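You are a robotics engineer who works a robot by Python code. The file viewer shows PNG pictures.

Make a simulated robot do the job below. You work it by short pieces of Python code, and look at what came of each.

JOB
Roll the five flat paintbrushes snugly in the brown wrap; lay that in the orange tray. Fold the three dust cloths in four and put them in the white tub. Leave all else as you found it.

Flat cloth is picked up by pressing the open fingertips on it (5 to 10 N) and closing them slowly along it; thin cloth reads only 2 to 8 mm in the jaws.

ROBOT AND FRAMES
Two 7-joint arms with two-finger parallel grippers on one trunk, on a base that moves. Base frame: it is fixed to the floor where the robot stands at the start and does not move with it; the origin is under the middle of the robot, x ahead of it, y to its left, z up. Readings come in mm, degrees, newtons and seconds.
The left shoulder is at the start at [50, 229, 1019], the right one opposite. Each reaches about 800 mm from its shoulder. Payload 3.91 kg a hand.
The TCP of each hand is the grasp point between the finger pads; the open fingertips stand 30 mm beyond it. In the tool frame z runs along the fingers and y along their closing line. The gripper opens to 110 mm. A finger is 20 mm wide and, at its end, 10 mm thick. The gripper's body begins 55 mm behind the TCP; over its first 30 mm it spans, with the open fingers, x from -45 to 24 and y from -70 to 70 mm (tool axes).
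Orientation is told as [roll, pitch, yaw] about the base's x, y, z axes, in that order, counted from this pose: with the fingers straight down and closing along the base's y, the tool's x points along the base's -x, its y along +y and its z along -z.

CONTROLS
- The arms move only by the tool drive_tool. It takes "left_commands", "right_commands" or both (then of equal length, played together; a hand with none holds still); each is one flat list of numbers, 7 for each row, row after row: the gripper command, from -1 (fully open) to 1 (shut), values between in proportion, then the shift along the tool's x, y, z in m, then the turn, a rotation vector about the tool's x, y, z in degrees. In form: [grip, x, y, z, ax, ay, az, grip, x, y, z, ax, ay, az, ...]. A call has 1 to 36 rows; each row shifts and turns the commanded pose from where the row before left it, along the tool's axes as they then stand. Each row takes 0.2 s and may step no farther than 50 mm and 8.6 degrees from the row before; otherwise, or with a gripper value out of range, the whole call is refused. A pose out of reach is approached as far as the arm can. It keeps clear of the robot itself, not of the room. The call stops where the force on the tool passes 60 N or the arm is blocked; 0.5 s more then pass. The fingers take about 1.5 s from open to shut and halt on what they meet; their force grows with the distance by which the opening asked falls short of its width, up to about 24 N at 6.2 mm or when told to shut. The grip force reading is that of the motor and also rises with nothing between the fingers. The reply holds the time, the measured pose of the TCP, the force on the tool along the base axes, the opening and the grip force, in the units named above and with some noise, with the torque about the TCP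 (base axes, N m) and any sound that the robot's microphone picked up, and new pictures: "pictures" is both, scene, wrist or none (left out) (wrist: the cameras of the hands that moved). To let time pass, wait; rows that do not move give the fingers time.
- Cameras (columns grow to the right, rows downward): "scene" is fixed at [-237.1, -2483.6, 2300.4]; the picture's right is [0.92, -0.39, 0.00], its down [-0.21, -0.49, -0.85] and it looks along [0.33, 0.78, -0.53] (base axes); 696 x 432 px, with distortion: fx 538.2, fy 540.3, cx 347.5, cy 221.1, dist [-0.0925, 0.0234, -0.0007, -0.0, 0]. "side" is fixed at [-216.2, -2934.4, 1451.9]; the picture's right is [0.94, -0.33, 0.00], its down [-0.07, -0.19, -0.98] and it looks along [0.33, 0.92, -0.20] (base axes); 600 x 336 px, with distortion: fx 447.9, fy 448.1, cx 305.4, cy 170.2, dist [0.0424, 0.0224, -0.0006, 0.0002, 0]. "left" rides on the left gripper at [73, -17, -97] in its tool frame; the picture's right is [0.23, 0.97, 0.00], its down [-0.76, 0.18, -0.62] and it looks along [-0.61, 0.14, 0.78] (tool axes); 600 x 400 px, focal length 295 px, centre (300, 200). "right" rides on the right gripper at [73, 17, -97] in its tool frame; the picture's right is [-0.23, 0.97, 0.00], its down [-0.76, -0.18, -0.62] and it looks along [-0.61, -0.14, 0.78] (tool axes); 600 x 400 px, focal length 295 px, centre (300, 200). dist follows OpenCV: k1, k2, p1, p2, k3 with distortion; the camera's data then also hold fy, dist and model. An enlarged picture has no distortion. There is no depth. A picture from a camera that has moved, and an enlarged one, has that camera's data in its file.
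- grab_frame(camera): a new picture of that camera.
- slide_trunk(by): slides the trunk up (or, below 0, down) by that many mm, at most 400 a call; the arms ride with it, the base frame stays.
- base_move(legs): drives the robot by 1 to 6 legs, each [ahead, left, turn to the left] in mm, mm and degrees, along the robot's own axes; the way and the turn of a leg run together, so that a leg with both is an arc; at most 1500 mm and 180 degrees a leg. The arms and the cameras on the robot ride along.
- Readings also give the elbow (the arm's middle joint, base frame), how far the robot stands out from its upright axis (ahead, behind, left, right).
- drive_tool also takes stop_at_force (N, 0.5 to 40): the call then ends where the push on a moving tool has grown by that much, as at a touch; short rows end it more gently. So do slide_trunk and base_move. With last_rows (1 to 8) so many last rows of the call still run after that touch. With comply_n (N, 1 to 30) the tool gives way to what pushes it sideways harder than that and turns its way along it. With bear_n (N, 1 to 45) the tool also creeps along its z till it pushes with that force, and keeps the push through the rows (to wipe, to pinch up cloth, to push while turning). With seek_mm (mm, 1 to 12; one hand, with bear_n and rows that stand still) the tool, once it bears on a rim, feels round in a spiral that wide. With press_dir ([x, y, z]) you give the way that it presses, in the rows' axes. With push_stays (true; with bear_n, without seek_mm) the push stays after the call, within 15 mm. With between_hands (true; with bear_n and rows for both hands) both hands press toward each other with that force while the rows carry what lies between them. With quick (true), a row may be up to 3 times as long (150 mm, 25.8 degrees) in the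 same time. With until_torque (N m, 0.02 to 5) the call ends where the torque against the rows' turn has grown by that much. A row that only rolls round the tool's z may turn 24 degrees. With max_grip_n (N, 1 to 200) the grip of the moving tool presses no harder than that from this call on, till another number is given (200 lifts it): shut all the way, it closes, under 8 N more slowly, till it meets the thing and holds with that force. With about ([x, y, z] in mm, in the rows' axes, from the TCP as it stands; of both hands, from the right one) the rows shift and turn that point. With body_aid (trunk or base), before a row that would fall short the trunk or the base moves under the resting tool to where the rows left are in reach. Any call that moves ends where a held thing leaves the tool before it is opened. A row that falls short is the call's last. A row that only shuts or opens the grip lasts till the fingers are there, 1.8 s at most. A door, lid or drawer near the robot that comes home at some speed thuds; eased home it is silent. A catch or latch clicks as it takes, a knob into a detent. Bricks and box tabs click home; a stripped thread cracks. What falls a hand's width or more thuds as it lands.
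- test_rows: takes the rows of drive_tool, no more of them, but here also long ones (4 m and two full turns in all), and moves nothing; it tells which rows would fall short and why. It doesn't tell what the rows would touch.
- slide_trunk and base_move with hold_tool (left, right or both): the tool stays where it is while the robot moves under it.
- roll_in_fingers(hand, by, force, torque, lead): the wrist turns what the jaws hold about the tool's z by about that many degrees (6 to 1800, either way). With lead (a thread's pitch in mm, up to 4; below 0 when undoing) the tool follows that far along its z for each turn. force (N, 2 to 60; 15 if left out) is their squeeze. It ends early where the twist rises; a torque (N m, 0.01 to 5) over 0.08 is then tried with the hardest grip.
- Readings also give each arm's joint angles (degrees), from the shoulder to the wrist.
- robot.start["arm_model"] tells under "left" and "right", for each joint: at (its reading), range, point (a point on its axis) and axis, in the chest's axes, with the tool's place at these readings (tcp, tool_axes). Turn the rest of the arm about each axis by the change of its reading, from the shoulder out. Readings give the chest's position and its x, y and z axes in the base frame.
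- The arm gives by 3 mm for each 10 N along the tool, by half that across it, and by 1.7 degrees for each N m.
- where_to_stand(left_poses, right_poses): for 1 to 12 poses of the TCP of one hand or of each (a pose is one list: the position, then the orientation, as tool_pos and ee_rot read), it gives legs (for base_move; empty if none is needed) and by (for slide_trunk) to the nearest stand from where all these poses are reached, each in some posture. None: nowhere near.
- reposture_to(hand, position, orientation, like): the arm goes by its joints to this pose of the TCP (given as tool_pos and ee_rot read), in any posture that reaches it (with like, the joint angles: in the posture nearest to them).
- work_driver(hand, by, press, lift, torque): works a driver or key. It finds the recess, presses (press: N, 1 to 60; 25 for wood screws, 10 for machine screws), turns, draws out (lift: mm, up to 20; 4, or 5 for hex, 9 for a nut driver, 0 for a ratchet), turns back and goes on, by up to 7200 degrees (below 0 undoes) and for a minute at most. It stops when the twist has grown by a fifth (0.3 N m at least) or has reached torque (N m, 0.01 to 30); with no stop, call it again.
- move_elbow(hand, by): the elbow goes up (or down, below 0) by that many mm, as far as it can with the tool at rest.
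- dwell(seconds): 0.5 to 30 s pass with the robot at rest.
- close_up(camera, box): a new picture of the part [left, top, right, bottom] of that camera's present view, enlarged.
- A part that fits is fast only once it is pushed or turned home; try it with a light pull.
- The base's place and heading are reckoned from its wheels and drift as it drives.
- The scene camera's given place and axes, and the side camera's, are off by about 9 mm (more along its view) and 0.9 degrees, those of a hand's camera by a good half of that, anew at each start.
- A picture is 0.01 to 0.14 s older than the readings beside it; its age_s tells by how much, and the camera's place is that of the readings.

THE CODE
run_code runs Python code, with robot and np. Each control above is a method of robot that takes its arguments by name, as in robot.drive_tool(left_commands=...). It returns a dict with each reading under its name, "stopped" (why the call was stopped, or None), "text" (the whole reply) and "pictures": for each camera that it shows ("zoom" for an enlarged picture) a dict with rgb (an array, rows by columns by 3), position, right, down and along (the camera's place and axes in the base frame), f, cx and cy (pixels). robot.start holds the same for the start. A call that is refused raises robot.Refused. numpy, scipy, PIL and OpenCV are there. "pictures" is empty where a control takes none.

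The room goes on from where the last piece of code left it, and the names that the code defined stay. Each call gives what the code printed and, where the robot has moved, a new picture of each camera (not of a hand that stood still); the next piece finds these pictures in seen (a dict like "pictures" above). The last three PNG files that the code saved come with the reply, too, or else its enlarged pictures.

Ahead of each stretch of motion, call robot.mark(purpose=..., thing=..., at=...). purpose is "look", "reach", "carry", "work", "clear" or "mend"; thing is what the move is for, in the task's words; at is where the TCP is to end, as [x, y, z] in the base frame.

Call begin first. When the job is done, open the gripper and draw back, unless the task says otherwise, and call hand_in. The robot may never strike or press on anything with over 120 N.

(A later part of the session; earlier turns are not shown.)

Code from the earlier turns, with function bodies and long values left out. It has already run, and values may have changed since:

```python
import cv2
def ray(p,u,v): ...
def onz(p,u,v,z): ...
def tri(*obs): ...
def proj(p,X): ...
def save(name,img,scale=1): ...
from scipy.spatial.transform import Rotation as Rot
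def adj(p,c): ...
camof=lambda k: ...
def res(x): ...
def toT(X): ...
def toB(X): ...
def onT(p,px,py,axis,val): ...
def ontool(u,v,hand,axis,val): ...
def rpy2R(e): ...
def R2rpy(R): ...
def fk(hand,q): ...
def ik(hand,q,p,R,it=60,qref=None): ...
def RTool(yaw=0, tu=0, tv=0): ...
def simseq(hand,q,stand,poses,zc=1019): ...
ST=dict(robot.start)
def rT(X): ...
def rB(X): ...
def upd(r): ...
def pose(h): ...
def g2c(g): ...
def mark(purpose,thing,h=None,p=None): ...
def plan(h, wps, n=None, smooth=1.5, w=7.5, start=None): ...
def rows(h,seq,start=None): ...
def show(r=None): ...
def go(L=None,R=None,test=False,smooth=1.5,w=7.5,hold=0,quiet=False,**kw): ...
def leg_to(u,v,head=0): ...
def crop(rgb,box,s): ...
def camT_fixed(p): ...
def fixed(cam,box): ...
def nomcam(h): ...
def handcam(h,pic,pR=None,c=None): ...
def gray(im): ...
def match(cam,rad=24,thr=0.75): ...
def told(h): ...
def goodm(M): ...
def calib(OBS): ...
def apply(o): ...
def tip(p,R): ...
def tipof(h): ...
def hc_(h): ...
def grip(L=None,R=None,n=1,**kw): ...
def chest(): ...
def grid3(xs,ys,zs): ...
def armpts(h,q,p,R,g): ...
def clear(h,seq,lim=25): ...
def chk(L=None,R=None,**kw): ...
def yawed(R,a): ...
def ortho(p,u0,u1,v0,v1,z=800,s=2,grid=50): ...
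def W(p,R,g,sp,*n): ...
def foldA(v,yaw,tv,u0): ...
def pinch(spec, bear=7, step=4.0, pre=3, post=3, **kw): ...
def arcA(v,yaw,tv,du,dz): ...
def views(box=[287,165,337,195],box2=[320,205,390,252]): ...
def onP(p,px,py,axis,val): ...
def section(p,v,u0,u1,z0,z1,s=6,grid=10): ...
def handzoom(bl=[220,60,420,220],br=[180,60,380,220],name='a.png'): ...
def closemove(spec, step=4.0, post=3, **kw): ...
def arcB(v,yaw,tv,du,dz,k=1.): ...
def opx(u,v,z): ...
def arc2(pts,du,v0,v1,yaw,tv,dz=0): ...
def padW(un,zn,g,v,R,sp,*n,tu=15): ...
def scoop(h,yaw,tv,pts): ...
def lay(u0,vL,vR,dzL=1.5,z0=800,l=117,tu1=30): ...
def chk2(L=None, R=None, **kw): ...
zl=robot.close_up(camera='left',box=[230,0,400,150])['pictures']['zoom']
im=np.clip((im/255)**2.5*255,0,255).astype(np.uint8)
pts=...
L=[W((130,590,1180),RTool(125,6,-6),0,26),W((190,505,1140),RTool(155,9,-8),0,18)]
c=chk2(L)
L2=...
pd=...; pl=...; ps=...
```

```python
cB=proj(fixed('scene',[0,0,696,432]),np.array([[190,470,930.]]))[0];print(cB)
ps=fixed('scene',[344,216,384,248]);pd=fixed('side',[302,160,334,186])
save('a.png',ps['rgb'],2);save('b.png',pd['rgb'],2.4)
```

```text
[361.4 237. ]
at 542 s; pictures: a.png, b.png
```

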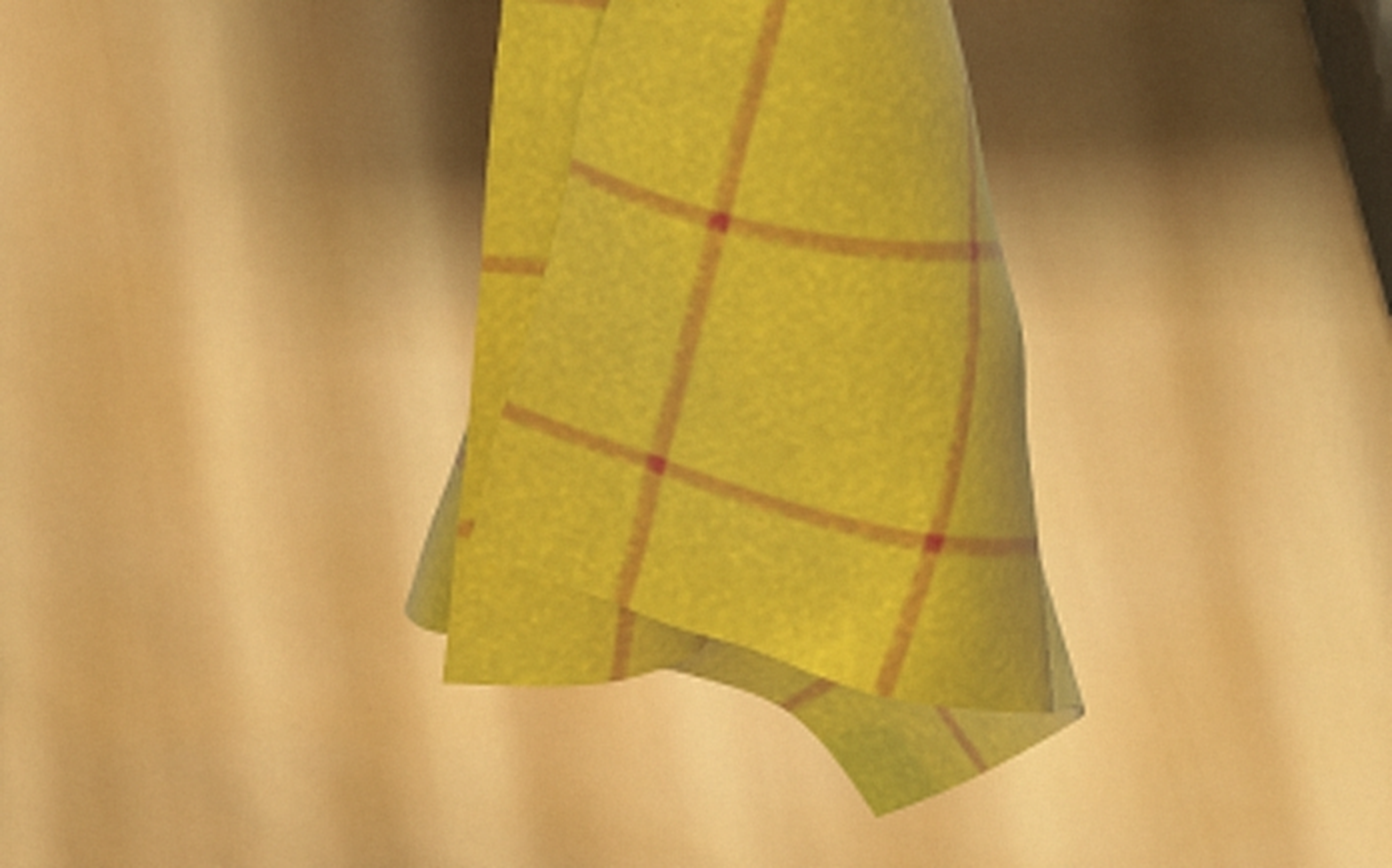

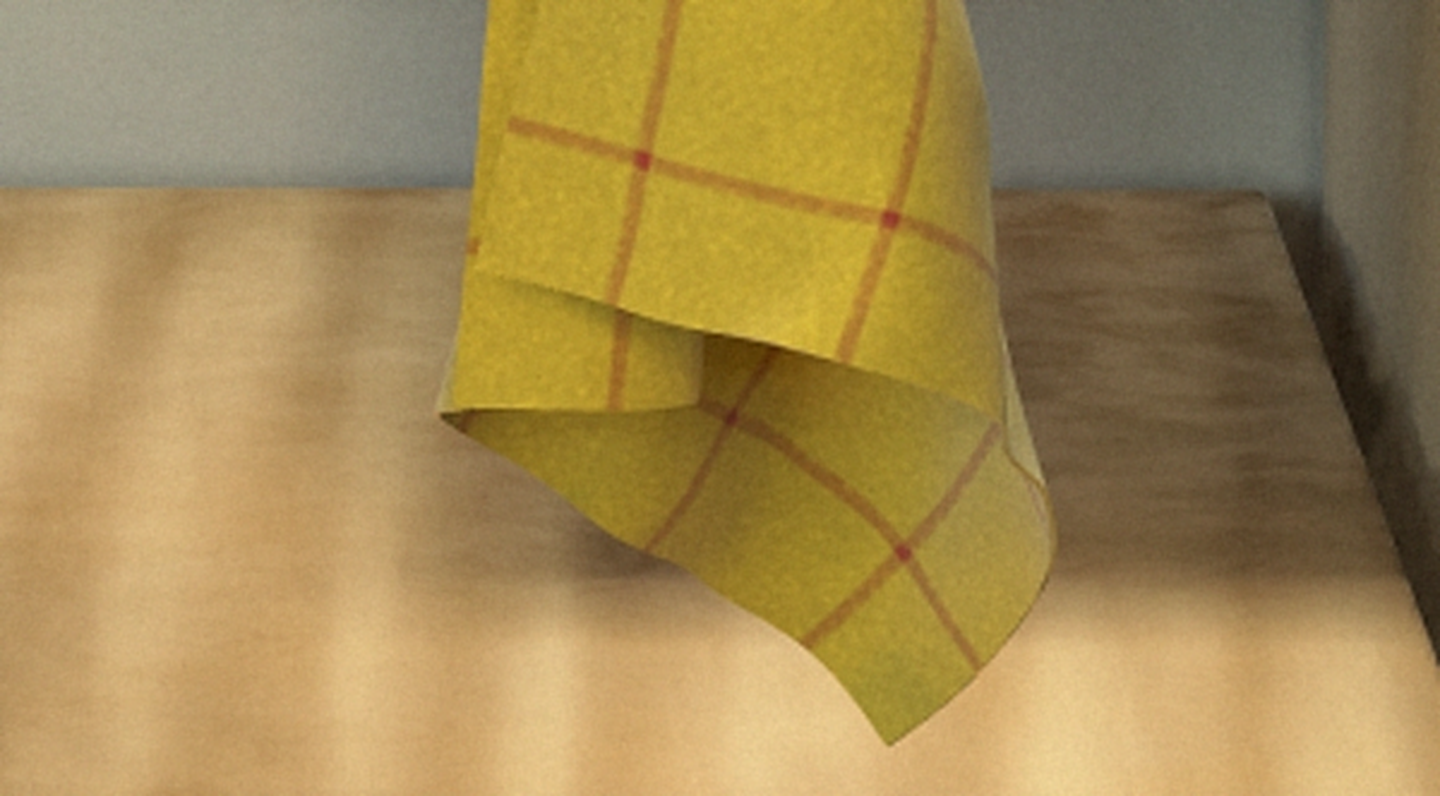

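```python
pts={'B':((468,548),(478,272)),'A1':((505,407),(510,123)),'P1':((657,464),(642,159)),'P2':((934,542),(890,218)),'E1':((624,607),(616,307)),'E2':((886,694),(845,361)),
'D':((444,683),(452,412)),'Dl':((460,528),(468,246)),'DE1':((619,679),(615,408)),'lobe':((406,610),(440,413)),'C':((877,815),(889,745)),'bE':((787,708),(648,552))}
X3={}
for k,(a,b) in pts.items():
    X,e=tri((ps,a[0]/2-.25,a[1]/2-.25),(pd,b[0]/2.4-.3,b[1]/2.4-.3));X3[k]=X;print(k,np.round(X,1),e)
# check of the fixed cameras on the left fingertip
p2=fixed('scene',[345,175,375,200]);p3=fixed('side',[303,120,327,140])
a=section(p3,505,150,230,1110,1190,s=6,grid=10);b=section(p2,505,150,230,1110,1190,s=6,grid=10);save('a.png',np.hstack([a,b]))
print(tipof('left'),pose('left')[1].round(2))
for tu in (55,70):
    R_=RTool(-180,tu,0);print(R_.round(2))
    chk2(None,[W((0,330,930),RTool(-130,25,5),30,40),W((90,440,940),R_,30,30),W((170,455,925),R_,30,15)])
```

```text
B [159.2 475.  935.9] [0.0, 0.0]
A1 [165.  474.4 964.5] [0.0, 0.0]
P1 [189.5 461.1 960.4] [0.2, 0.2]
P2 [235.1 445.7 952.4] [0.2, 0.2]
E1 [184.6 460.2 932.3] [0.1, 0.1]
E2 [226.8 438.5 926.8] [0.2, 0.2]
D [154.8 473.5 909.4] [0.3, 0.3]
Dl [157.4 473.  941.3] [0.1, 0.1]
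DE1 [185.  470.4 910.9] [0.0, 0.0]
lobe [152.3 509.3 901.4] [0.4, 0.4]
C [240.9 549.3 827. ] [0.1, 0.1]
bE [205.3 503.1 878.7] [13.3, 13.3]
[ 189.2  505.1 1139.9] [[ 0.9 -0.4  0.1]
 [-0.4 -0.9 -0.1]
 [ 0.2  0.1 -1. ]]
[[ 0.6  0.   0.8]
 [ 0.  -1.   0. ]
 [ 0.8  0.  -0.6]]
21 rows right hand would fall short: row 5, 6, 7, 8, 9, 10, 11, 12, 13, 14, 15 (row 5: joint 4 at its end (1 is at the shoulder); short by 8.0 mm and 3.0 degrees; another posture of the arm reaches the last pose; with body_aid the robot looks for a place from which the rows are in reach)
right clear {} ikerr 67 q end [ 110.   25. -147.  130. -164.   73.  138.]
[[ 0.3  0.   0.9]
 [ 0.  -1.   0. ]
 [ 0.9  0.  -0.3]]
22 rows right hand would fall short: row 5, 6, 7, 8, 9, 10, 11, 12, 13, 14, 15, 16 (row 5: joint 4 at its end (1 is at the shoulder); short by 9.0 mm and 4.0 degrees; another posture of the arm reaches the last pose; with body_aid the robot looks for a place from which the rows are in reach)
right clear {} ikerr 76 q end [ -19.  -23.    2.  129. -164.   40.  -34.]
at 542 s; pictures: scene, side, a.png
```

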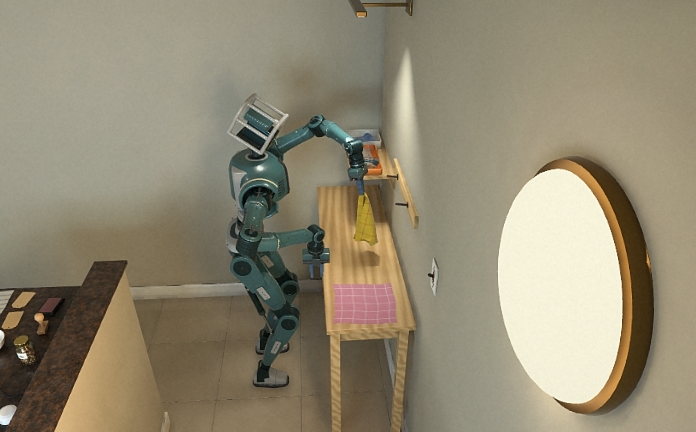

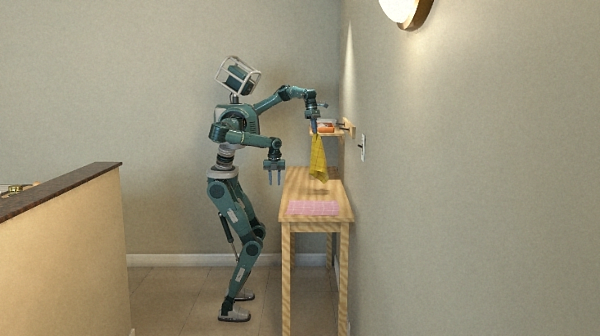

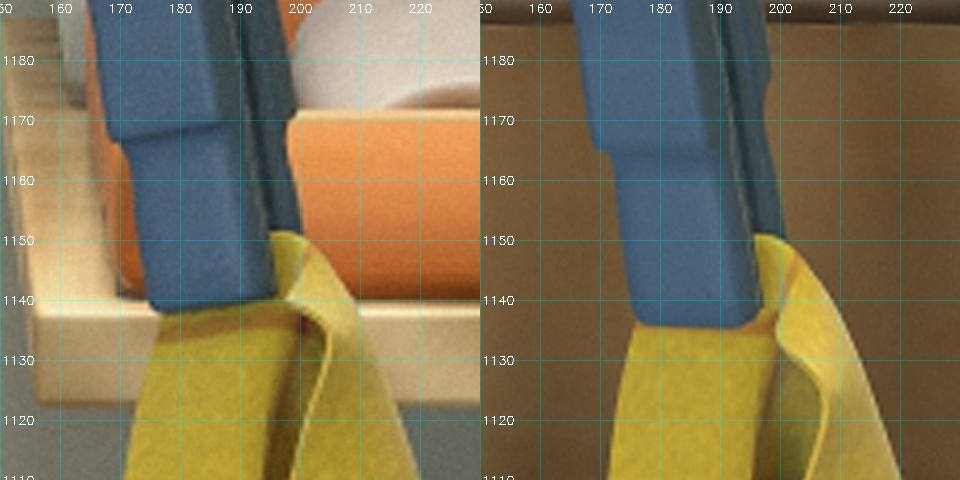

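```python
Rz=lambda a:Rot.from_euler('z',a,degrees=True).as_matrix()
pA,RA=pose('left');tA=tipof('left')
qL=np.array(ST['left_joint angles']);qR=np.array(ST['right_joint angles'])
def TP(t,R):return (tip(t,R),R)
R1=Rz(85)@RA
print('left')
simseq('left',qL,(-307,607),[TP((160,550,1150),Rz(45)@RA),TP((140,590,1150),R1),TP((60,570,1060),RTool(265,0,-25)),TP((-20,555,1000),RTool(270,0,-45)),TP((90,555,970),RTool(270,0,-45)),TP((190,555,915),RTool(270,5,-45)),TP((120,555,870),RTool(270,20,-45)),TP((70,555,810),RTool(270,30,-45))],zc=1198)
print('right')
simseq('right',qR,(-307,607),[TP((60,380,930),RTool(-92,0,40)),TP((160,490,925),RTool(-95,0,75)),TP((168,580,920),RTool(-95,0,75)),TP((60,400,980),RTool(-90,0,25)),TP((-20,315,1000),RTool(-90,0,0)),TP((190,315,915),RTool(-90,5,0)),TP((70,315,810),RTool(-90,30,0))],zc=1198)
```

```text
left
left [ 153.8  549.7 1179.3] q [ 132.   -1. -114.   78.  -55.   77.   87.] err 0 0 elbow [ -21.  814. 1399.] wrist [ 114.  547. 1365.]
left [ 135.5  585.7 1179.3] q [ 139.   -1. -121.   82.  -47.   79.  123.] err 0 0 elbow [ -44.  812. 1423.] wrist [ 107.  559. 1365.]
left [  60.   582.7 1087.2] q [ 134.   18. -125.  114.  -43.   37.  151.] err 0 0 elbow [ -31.  914. 1397.] wrist [  60.  663. 1259.]
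left [ -20.   576.2 1021.2] q [ 132.   14. -141.  135.  -51.   -9.  158.] err 0 0 elbow [ -22.  896. 1392.] wrist [ -20.  710. 1156.]
left [ 90.  576.2 991.2] q [ 107.   27. -124.  112.  -56.   18.  145.] err 0 0 elbow [  17.  963. 1272.] wrist [  90.  710. 1126.]
left [188.2 576.2 936.1] q [  90.   24. -114.   87.  -54.   28.  125.] err 0 0 elbow [  33.  946. 1190.] wrist [ 176.  710. 1070.]
left [112.7 576.2 889.9] q [ 105.   10. -147.  108.  -42.  -18.  119.] err 0 0 elbow [  43.  880. 1264.] wrist [  67.  710. 1016.]
left [ 59.4 576.2 828.4] q [  91.   10. -147.  111.  -29.  -38.   89.] err 0 0 elbow [  50.  880. 1186.] wrist [ -8. 710. 945.]
right
right [ 60.  360.7 953. ] q [  86.   79. -105.  115.  -60.   53.  -69.] err 0 0 elbow [-178.   78. 1188.] wrist [  60.  239. 1099.]
right [160.  461.  932.8] q [  64.   53.  -91.   84.  -15.   53. -104.] err 0 0 elbow [ -77.  142. 1108.] wrist [160. 277. 982.]
right [168.  551.  927.8] q [  64.   43.  -93.   84.  -17.   43. -101.] err 0 0 elbow [ -40.  183. 1092.] wrist [168. 367. 977.]
right [  60.   387.3 1007.2] q [ 120.   69. -129.  123.  -68.   57.  -47.] err 0 0 elbow [-141.   95. 1251.] wrist [  60.  307. 1179.]
right [ -20.  315. 1030.] q [ 135.   80. -131.  140.  -84.   87.  -33.] err 0 0 elbow [-200.   75. 1235.] wrist [ -20.  315. 1220.]
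right [187.4 315.  944.9] q [ 110.   49. -130.   96.  -82.   61.  -48.] err 0 0 elbow [ -50.  154. 1259.] wrist [ 171.  315. 1134.]
right [ 55. 315. 836.] q [  90.   69. -137.  129. -162.   51.    5.] err 0 0 elbow [-132.   94. 1183.] wrist [ -40.  315. 1001.]
at 542 s; pictures: none, as the robot has not moved
```

```python
RD=Rz(-11)@RTool(-90,0,75)
Dp=np.array([168.5,553,919.5]);fd=RD[:,2]
pre=Dp-70*fd+[0,0,5]
L=[W((160,555,1150),Rz(45)@RA,0,20),W((140,590,1150),R1,0,14)]
R=[W((50,330,925),RTool(-92,0,30),32,30),W((125,430,935),Rz(-8)@RTool(-90,0,62),32,26),W(pre,RD,32,16)]
c=chk2(L,R)
if c>10:
    mark('reach','yellow dust cloth','right',tip(Dp+20*fd,RD))
    go(L,R,hold=4)
    ps=fixed('scene',[335,196,385,246]);pd=fixed('side',[295,146,335,186])
    a=section(pd,555,80,260,830,1030,s=4,grid=20);b=section(ps,555,80,260,830,1030,s=4,grid=20)
    save('a.png',np.hstack([a,b]))
    pr=hc_('right');save('b.png',pr['rgb'],2)
    print(proj(pr,Dp[None])*2)
```

```text
14 rows every row is in reach
left clear {} ikerr 0 q end [ 138.   -1. -121.   82.  -47.   79.  123.]
right clear {} ikerr 0 q end [  63.   62.  -92.   98.  -11.   37. -109.]
between hands (180, 'body', 'cam', 5)
left [ 135.4  585.1 1179.1] z [0.15, 0.14, -0.98] y [0.85, -0.52, 0.06] gap 2.5 gf 24.2 F [ 0.4 -0.7 -0.2] elbow [ -46.5  813.9 1424. ] q [ 139.   -1. -121.   82.  -47.   78.  123.]
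right [150.8 458.5 950.5] z [0.18, 0.95, -0.26] y [0.98, -0.19, -0.0] gap 30.7 gf 0.0 F [ 0.7  0.1 -0.2] elbow [-108.6  115.3 1121. ] q [  62.   62.  -90.   98.  -13.   37. -107.]
t 545.4 chest [-306.9  606.8 1198.6] stopped None
  > left joints allow a turn about the tool's z of: [300.0, -70.0]
  > right joints allow a turn about the tool's z of: [320.0, -100.0]
  > stops so far: 1
[[577.5 224.3]]
at 546 s; pictures: scene, right, left, side, a.png, b.png
```

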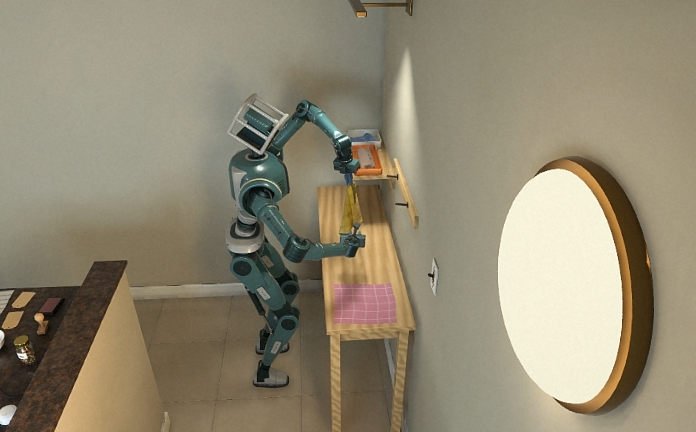

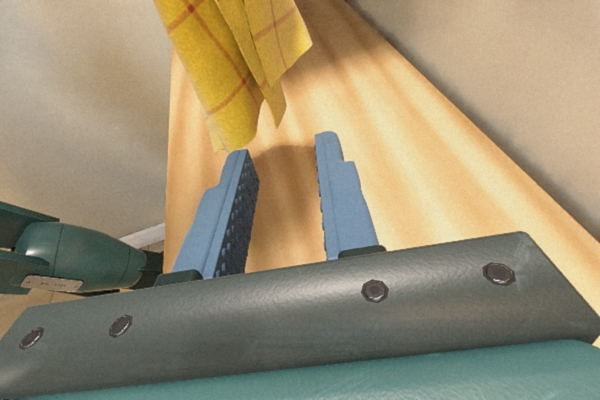

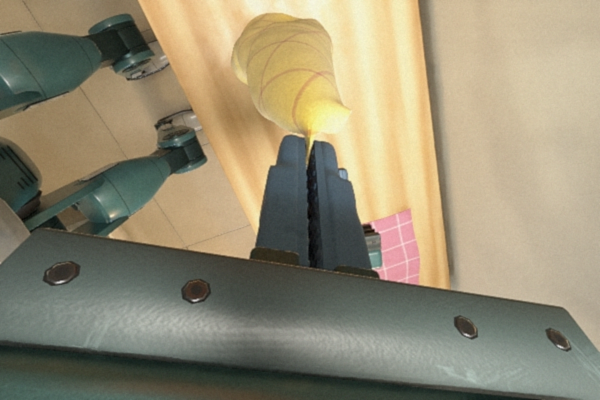

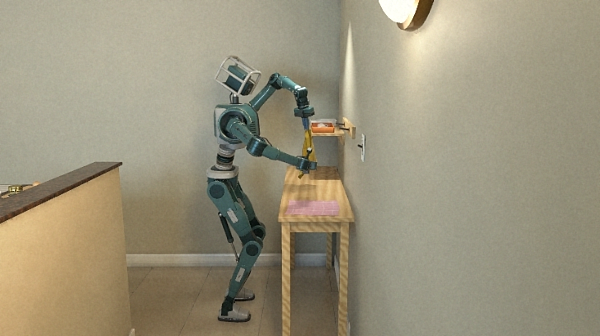

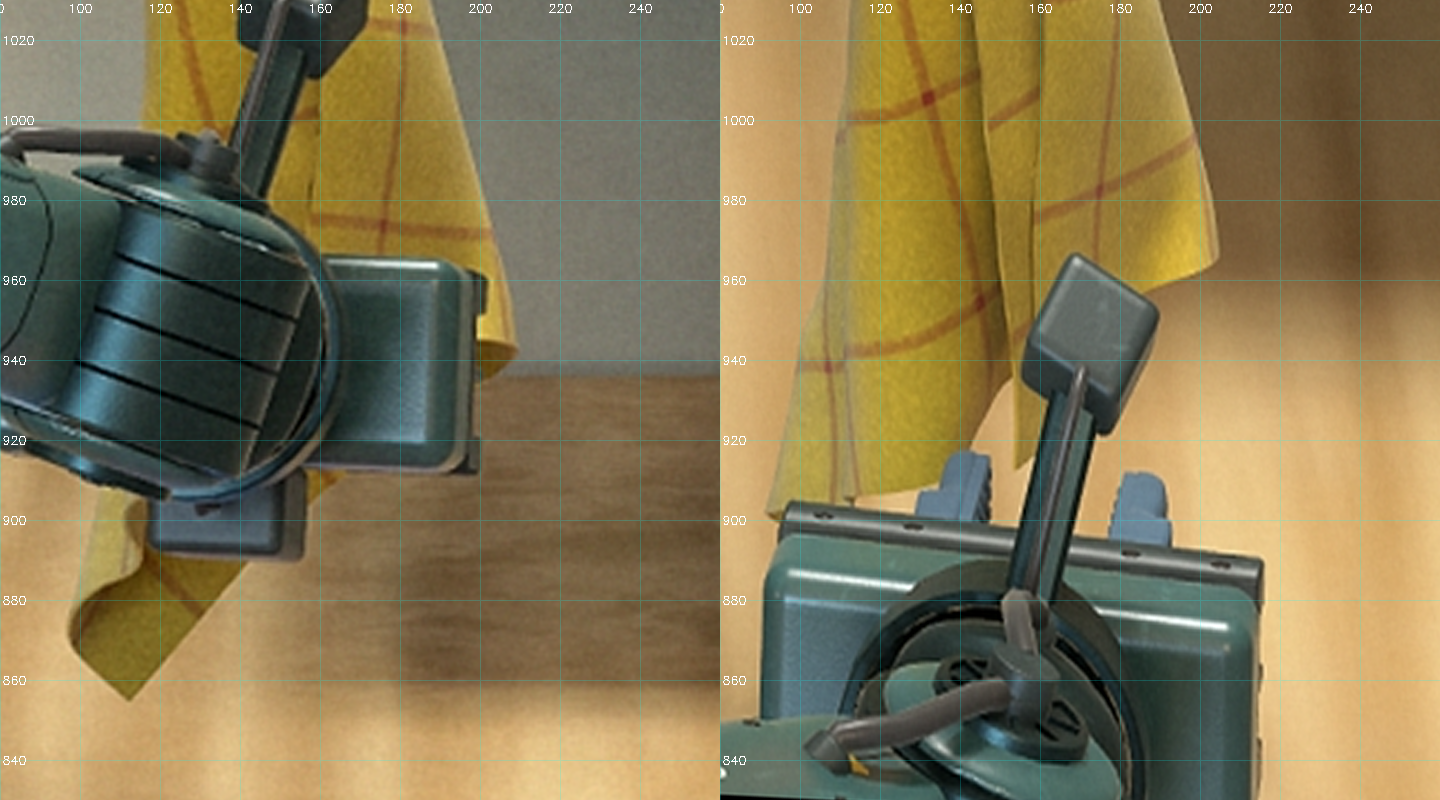

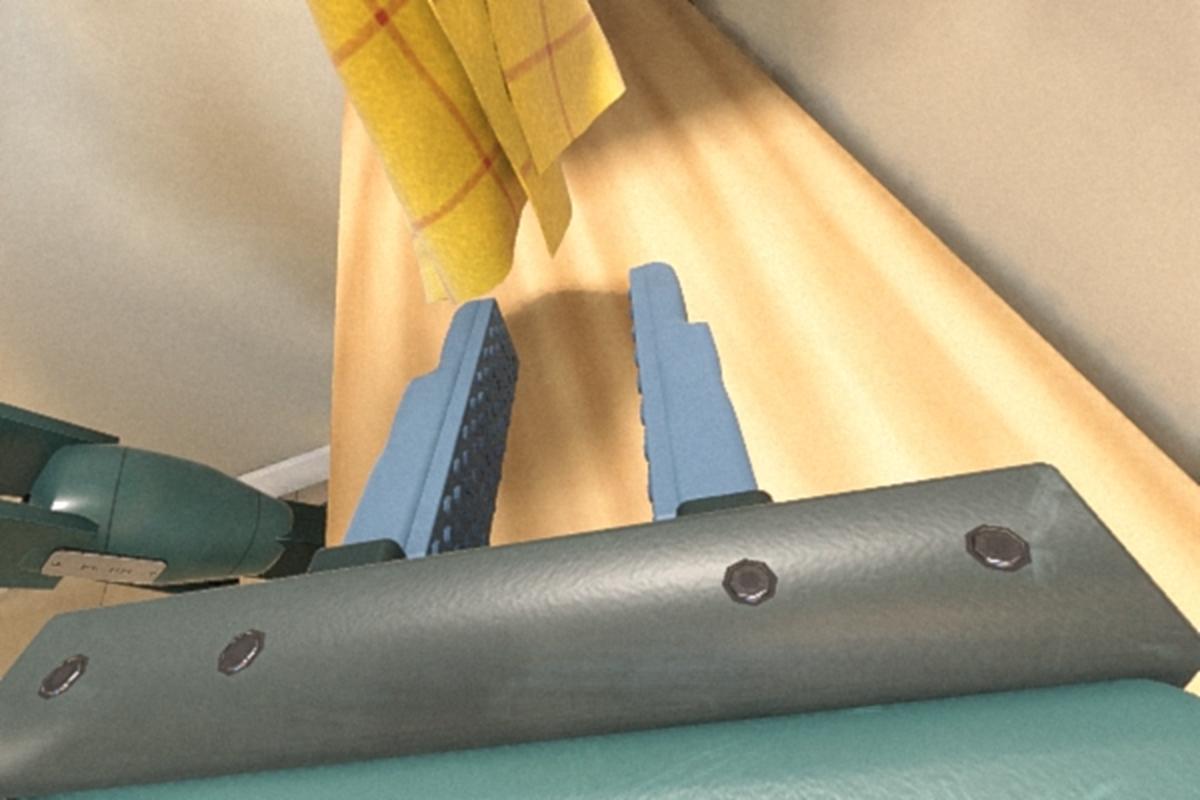

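```python
zr=robot.close_up(camera='right',box=[210,40,360,160])['pictures']['zoom'];pr2=handcam('right',zr)
ps=fixed('scene',[344,218,368,238])
save('a.png',pr2['rgb'],2);save('b.png',ps['rgb'],2)
tR=tipof('right');pR_,RR_=pose('right');g=ST['right_finger_gap']
for s in(-1,1):
    X=tR+RR_@np.array([10,s*g/2,0]);print(X.round(1),'scene',(proj(ps,X[None])[0]*2).round(),'hand',(proj(pr2,X[None])[0]*2).round())
```

```text
[141.8 492.5 952.3] scene [565. 534.] hand [361. 714.]
[171.9 486.6 952.2] scene [761. 547.] hand [775. 626.]
at 547 s; pictures: a.png, b.png
```

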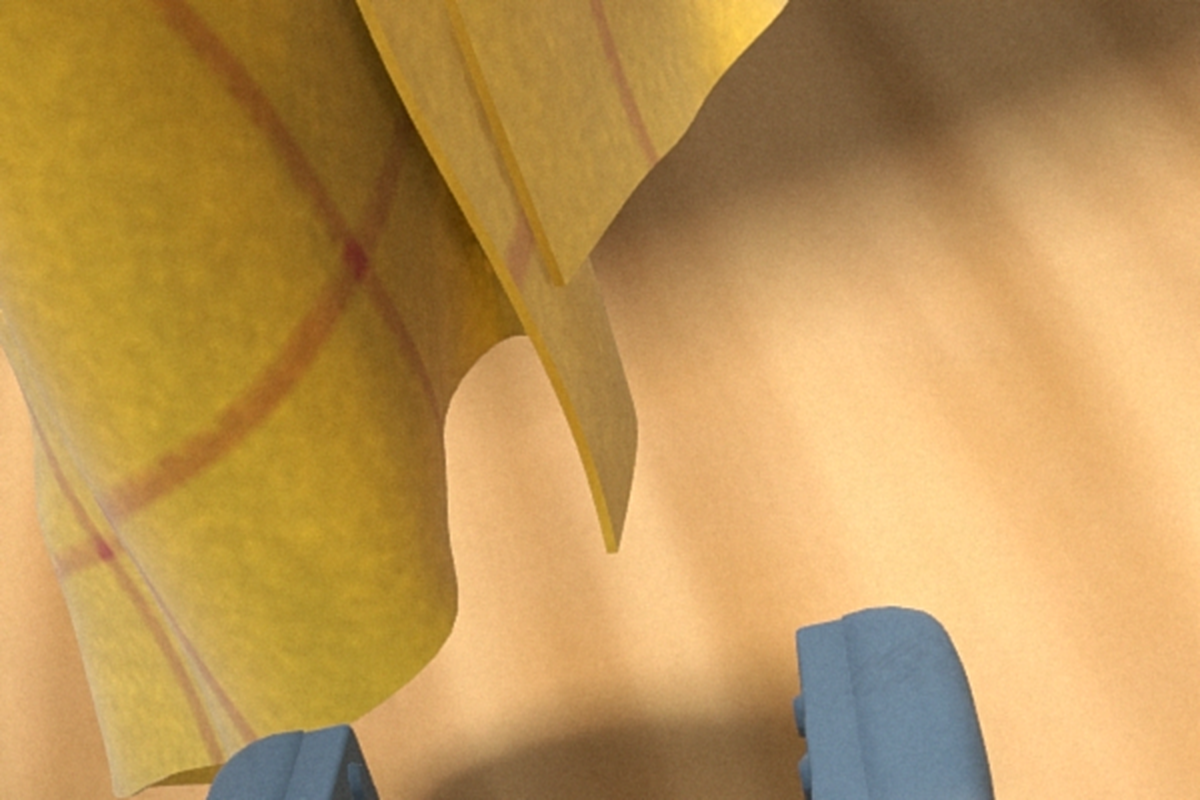

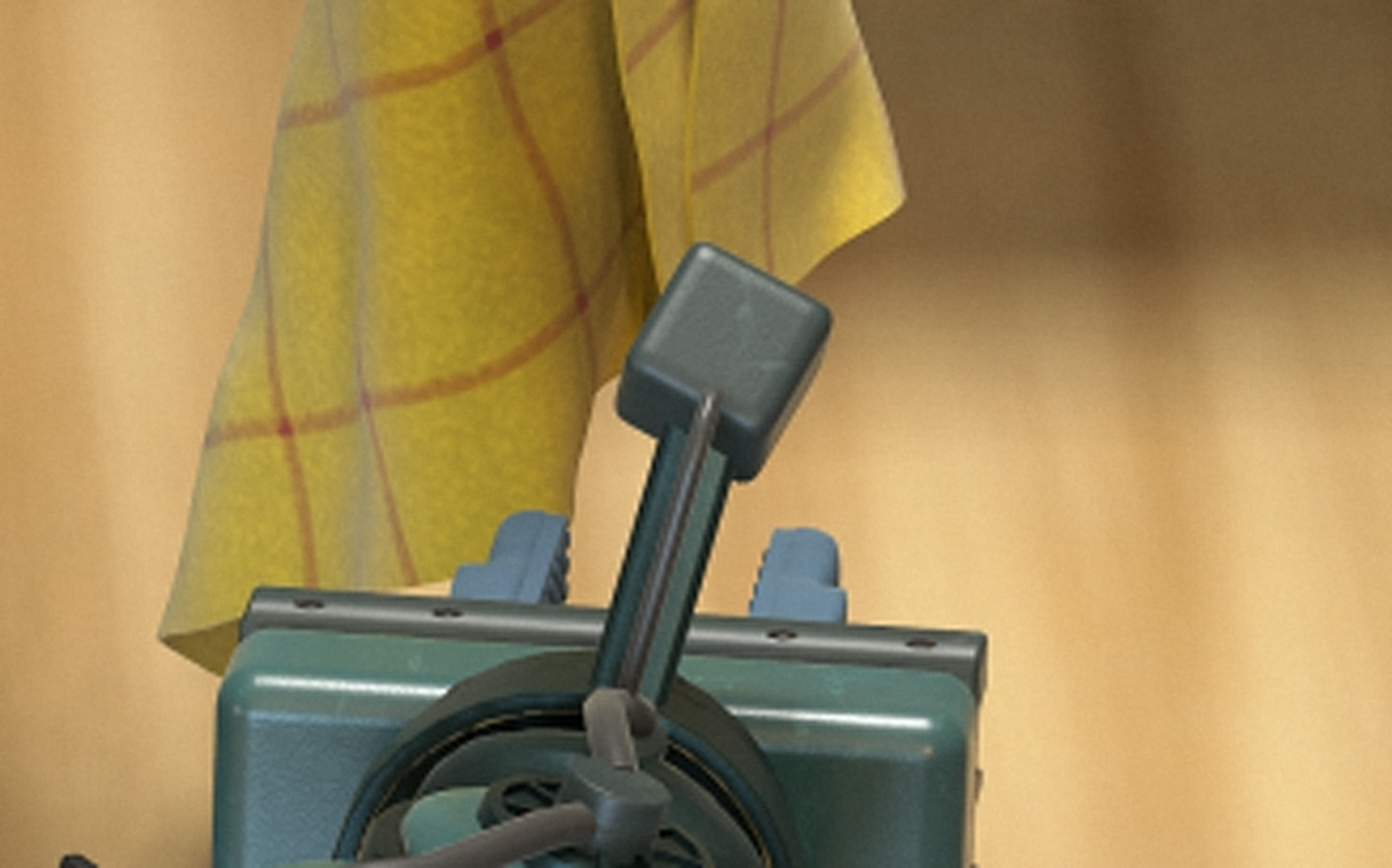

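```python
def lowtip(p):
    im=p['rgb'].astype(float);hsv=cv2.cvtColor(p['rgb'],cv2.COLOR_RGB2HSV)
    return hsv
import time
ims=[]
for i in range(3):
    time.sleep(0.35)
    zr=robot.close_up(camera='right',box=[210,40,360,160])['pictures']['zoom'];pr2=handcam('right',zr);ims.append(pr2['rgb'])
save('a.png',np.hstack(ims))
for px,z in(((613,552),919.2),((562,285),945.7),((637,425),920.5)):
    print(onz(pr2,px[0]/2,px[1]/2,z).round(1))
print(tipof('left'))
```

```text
[164.7 543.  919.2]
[167.8 548.  945.7]
[171.8 560.1 920.5]
[ 140.   589.4 1149.8]
at 547 s; pictures: a.png
```

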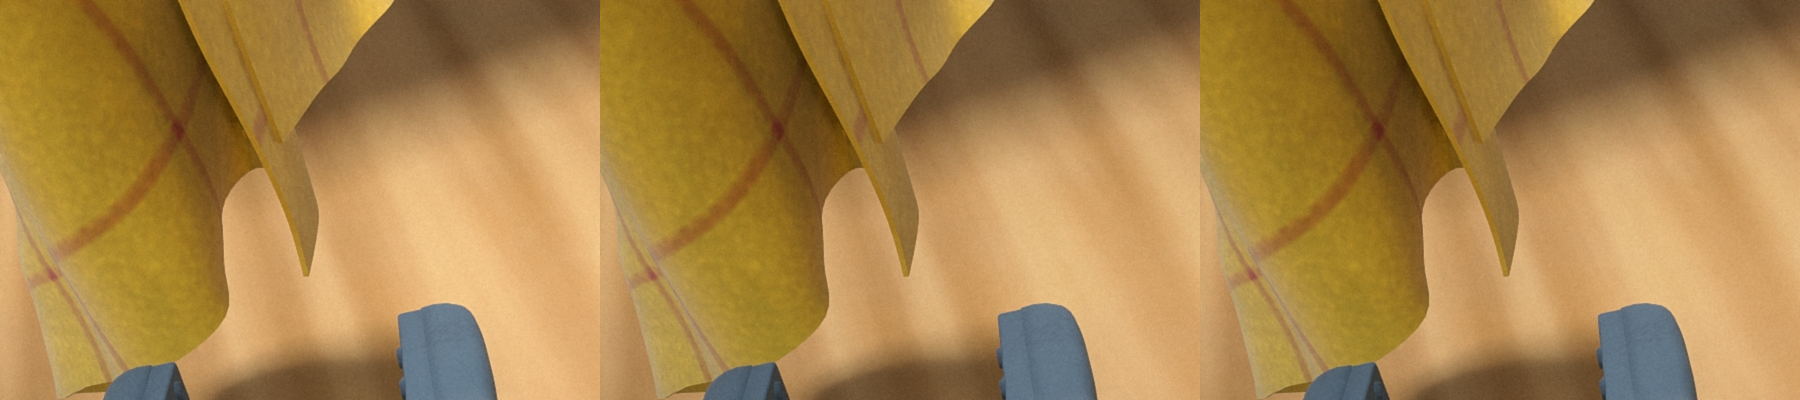

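```python
pr_a=pr2
tg=np.array([170.5,569,921.])
R=[W(tg-34*fd+[0,0,-1],RD,20,14),W(tg,RD,20,8)]
if chk2(None,R)>10:
    go(None,R,hold=2,quiet=True);show()
    zr=robot.close_up(camera='right',box=[210,80,390,200])['pictures']['zoom'];pr2=handcam('right',zr);save('a.png',pr2['rgb'],2)
    ps=fixed('scene',[344,216,368,236]);save('b.png',ps['rgb'],1.5)
```

```text
10 rows every row is in reach
right clear {} ikerr 0 q end [  61.   49.  -91.   95.  -14.   28. -107.]
left [ 135.5  585.2 1179. ] z [0.15, 0.14, -0.98] y [0.85, -0.52, 0.06] gap 2.5 gf 24.2 F [ 0.5 -0.8 -0.3] elbow [ -46.5  813.9 1424. ] q [ 139.   -1. -121.   82.  -47.   78.  123.]
right [164.9 540.  929.5] z [0.18, 0.95, -0.26] y [0.98, -0.19, -0.0] gap 20.1 gf 0.1 F [ 0.3 -0.1  0.2] elbow [ -61.6  157.5 1094.2] q [  62.   49.  -92.   95.  -13.   28. -107.]
t 549.2 chest [-306.9  606.8 1198.6] stopped None
at 550 s; pictures: scene, right, side, a.png, b.png
```

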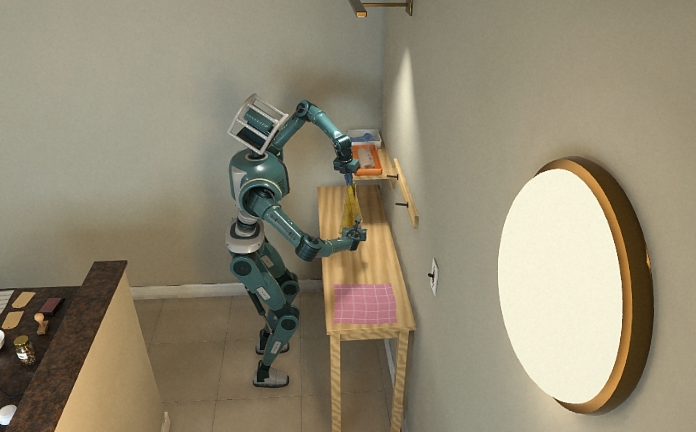

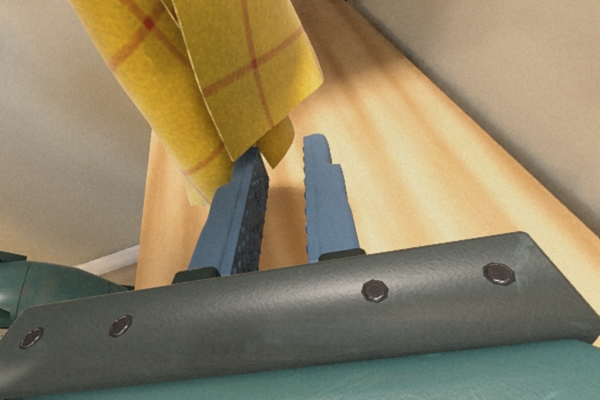

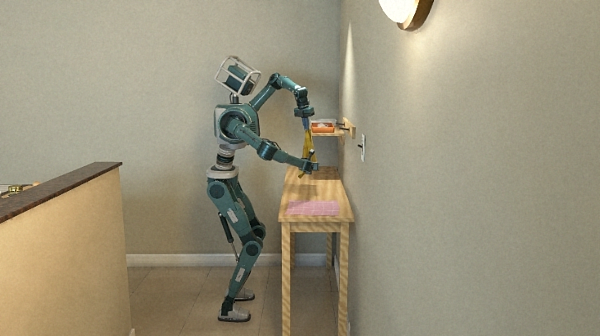

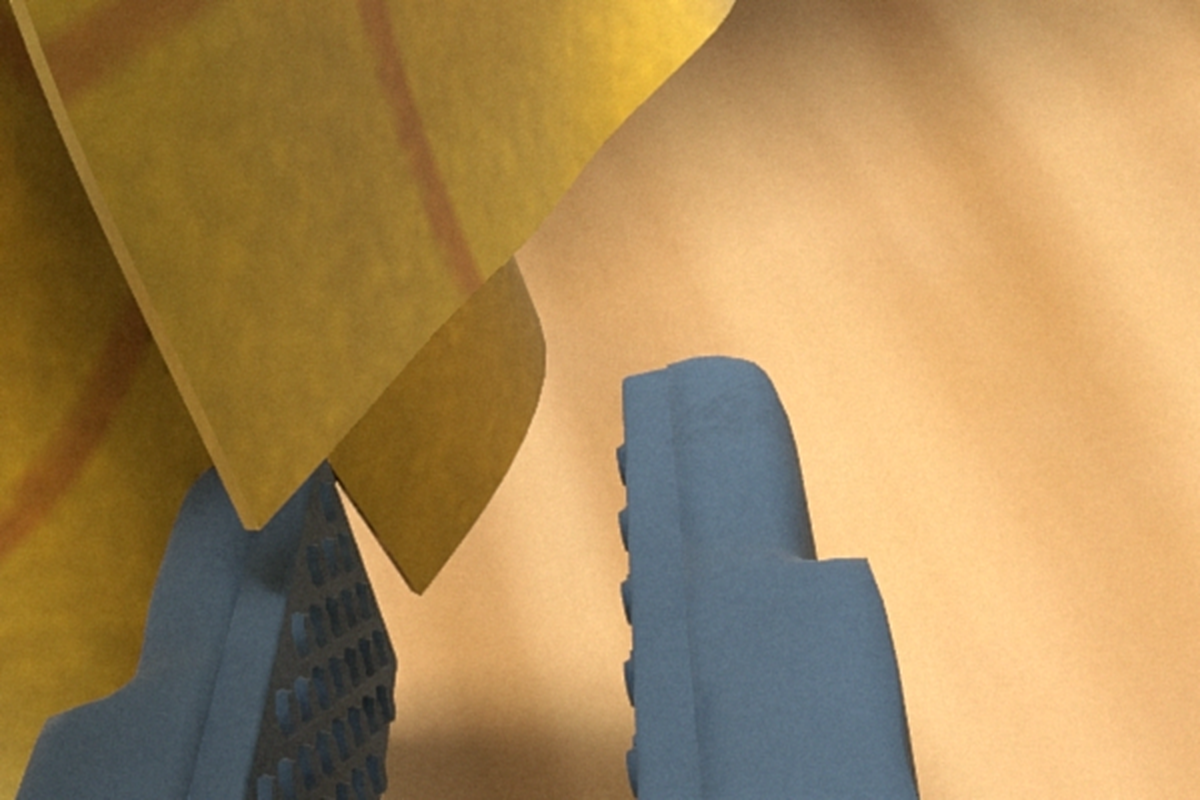

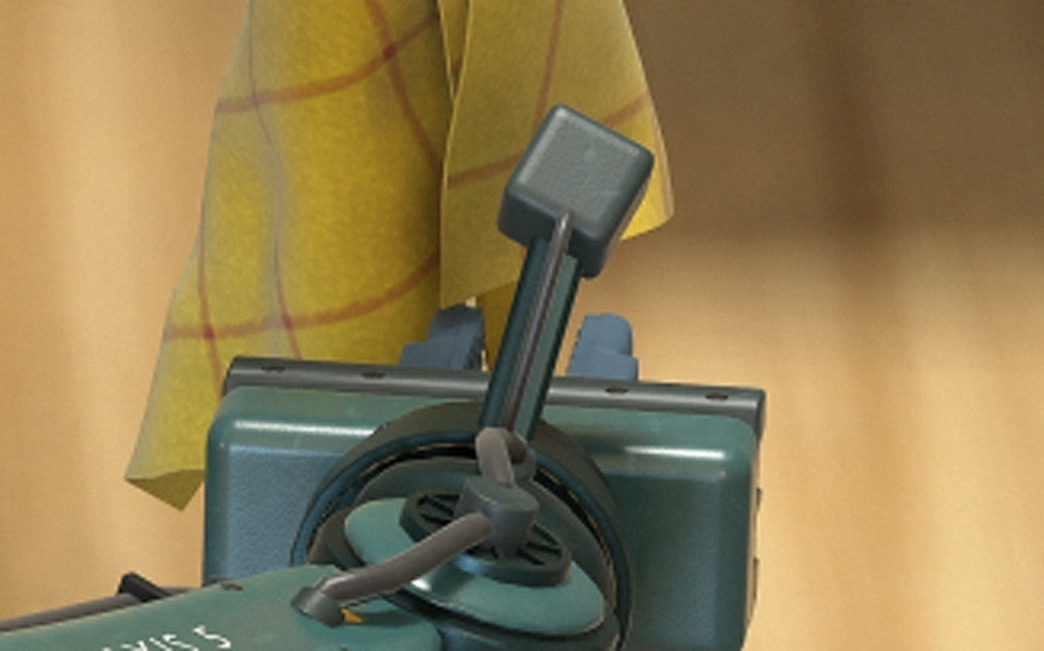

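```python
zr=robot.close_up(camera='right',box=[210,80,390,200])['pictures']['zoom'];pr2=handcam('right',zr);save('a.png',pr2['rgb'],2)
ps=fixed('scene',[344,216,368,236]);save('b.png',ps['rgb'],2)
tR=tipof('right');pR_,RR_=pose('right');g=ST['right_finger_gap']
def intool(X):return (RR_.T@(np.array(X)-tR)).round(1)
for s in(-1,1):
  for x in (10,-10):
    X=tR+RR_@np.array([x,s*g/2,0]);print(X.round(1),'scene',(proj(ps,X[None])[0]*2).round(),'hand',(proj(pr2,X[None])[0]*2).round())
for nm,px,zs in(('D',(420,594),(913,917,921)),('B',(252,528),(939,943,947))):
    for z in zs:
        X=onz(pr2,px[0]/2,px[1]/2,z);print(nm,X.round(1),intool(X),(proj(ps,X[None])[0]*2).round())
```

```text
[161.  572.9 931.5] scene [641. 430.] hand [331. 432.]
[160.  567.9 912.1] scene [636. 548.] hand [408. 656.]
[180.7 569.1 931.4] scene [765. 438.] hand [602. 375.]
[179.7 564.  912.1] scene [760. 556.] hand [659. 607.]
D [162.3 573.  913. ] [-7.8 -8.7  5. ] [648. 527.]
D [162.7 568.9 917. ] [-4.9 -7.6  0.3] [653. 519.]
D [163.1 564.9 921. ] [-2.  -6.5 -4.5] [657. 511.]
B [155.5 557.5 939. ] [ 13.1 -12.6 -17.6] [615. 442.]
B [156.3 552.9 943. ] [ 15.9 -10.9 -22.8] [623. 436.]
B [157.1 548.4 947. ] [ 18.6  -9.3 -28. ] [631. 429.]
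at 551 s; pictures: a.png, b.png
```

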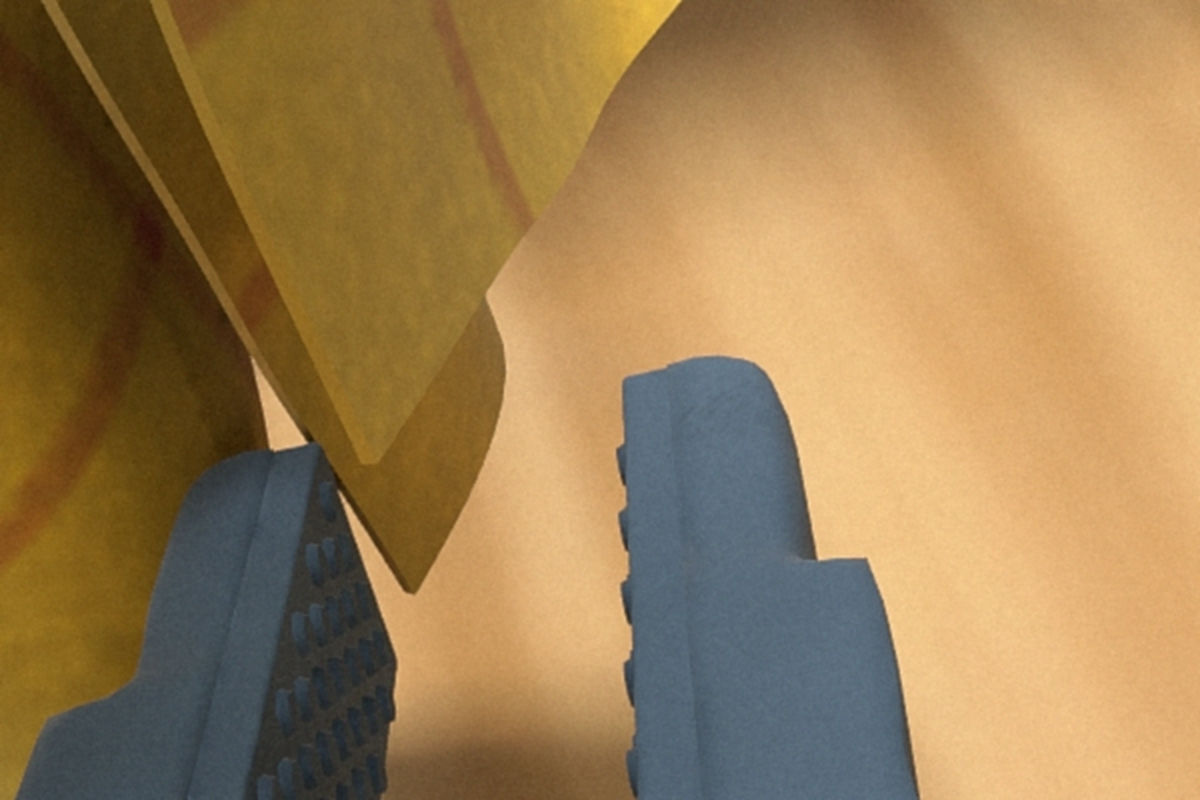

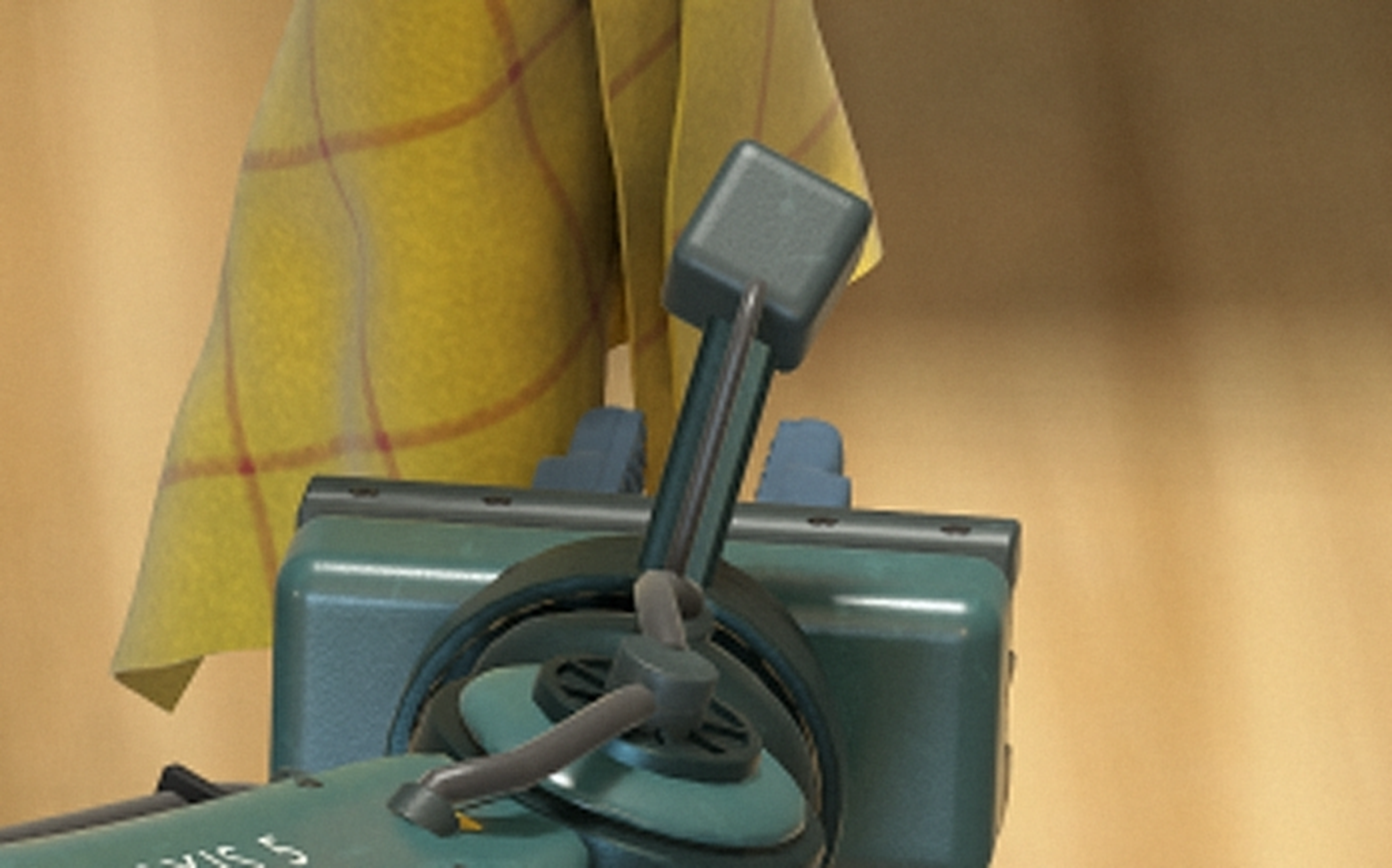

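```python
ims=[]
for i in range(4):
    time.sleep(0.5)
    zr=robot.close_up(camera='right',box=[210,80,390,200])['pictures']['zoom'];pr2=handcam('right',zr);ims.append(pr2['rgb'])
save('a.png',np.vstack([np.hstack(ims[:2]),np.hstack(ims[2:])]),1.3)
pd=fixed('side',[298,150,322,172]);save('b.png',pd['rgb'],2)
```

```text
at 551 s; pictures: a.png, b.png
```

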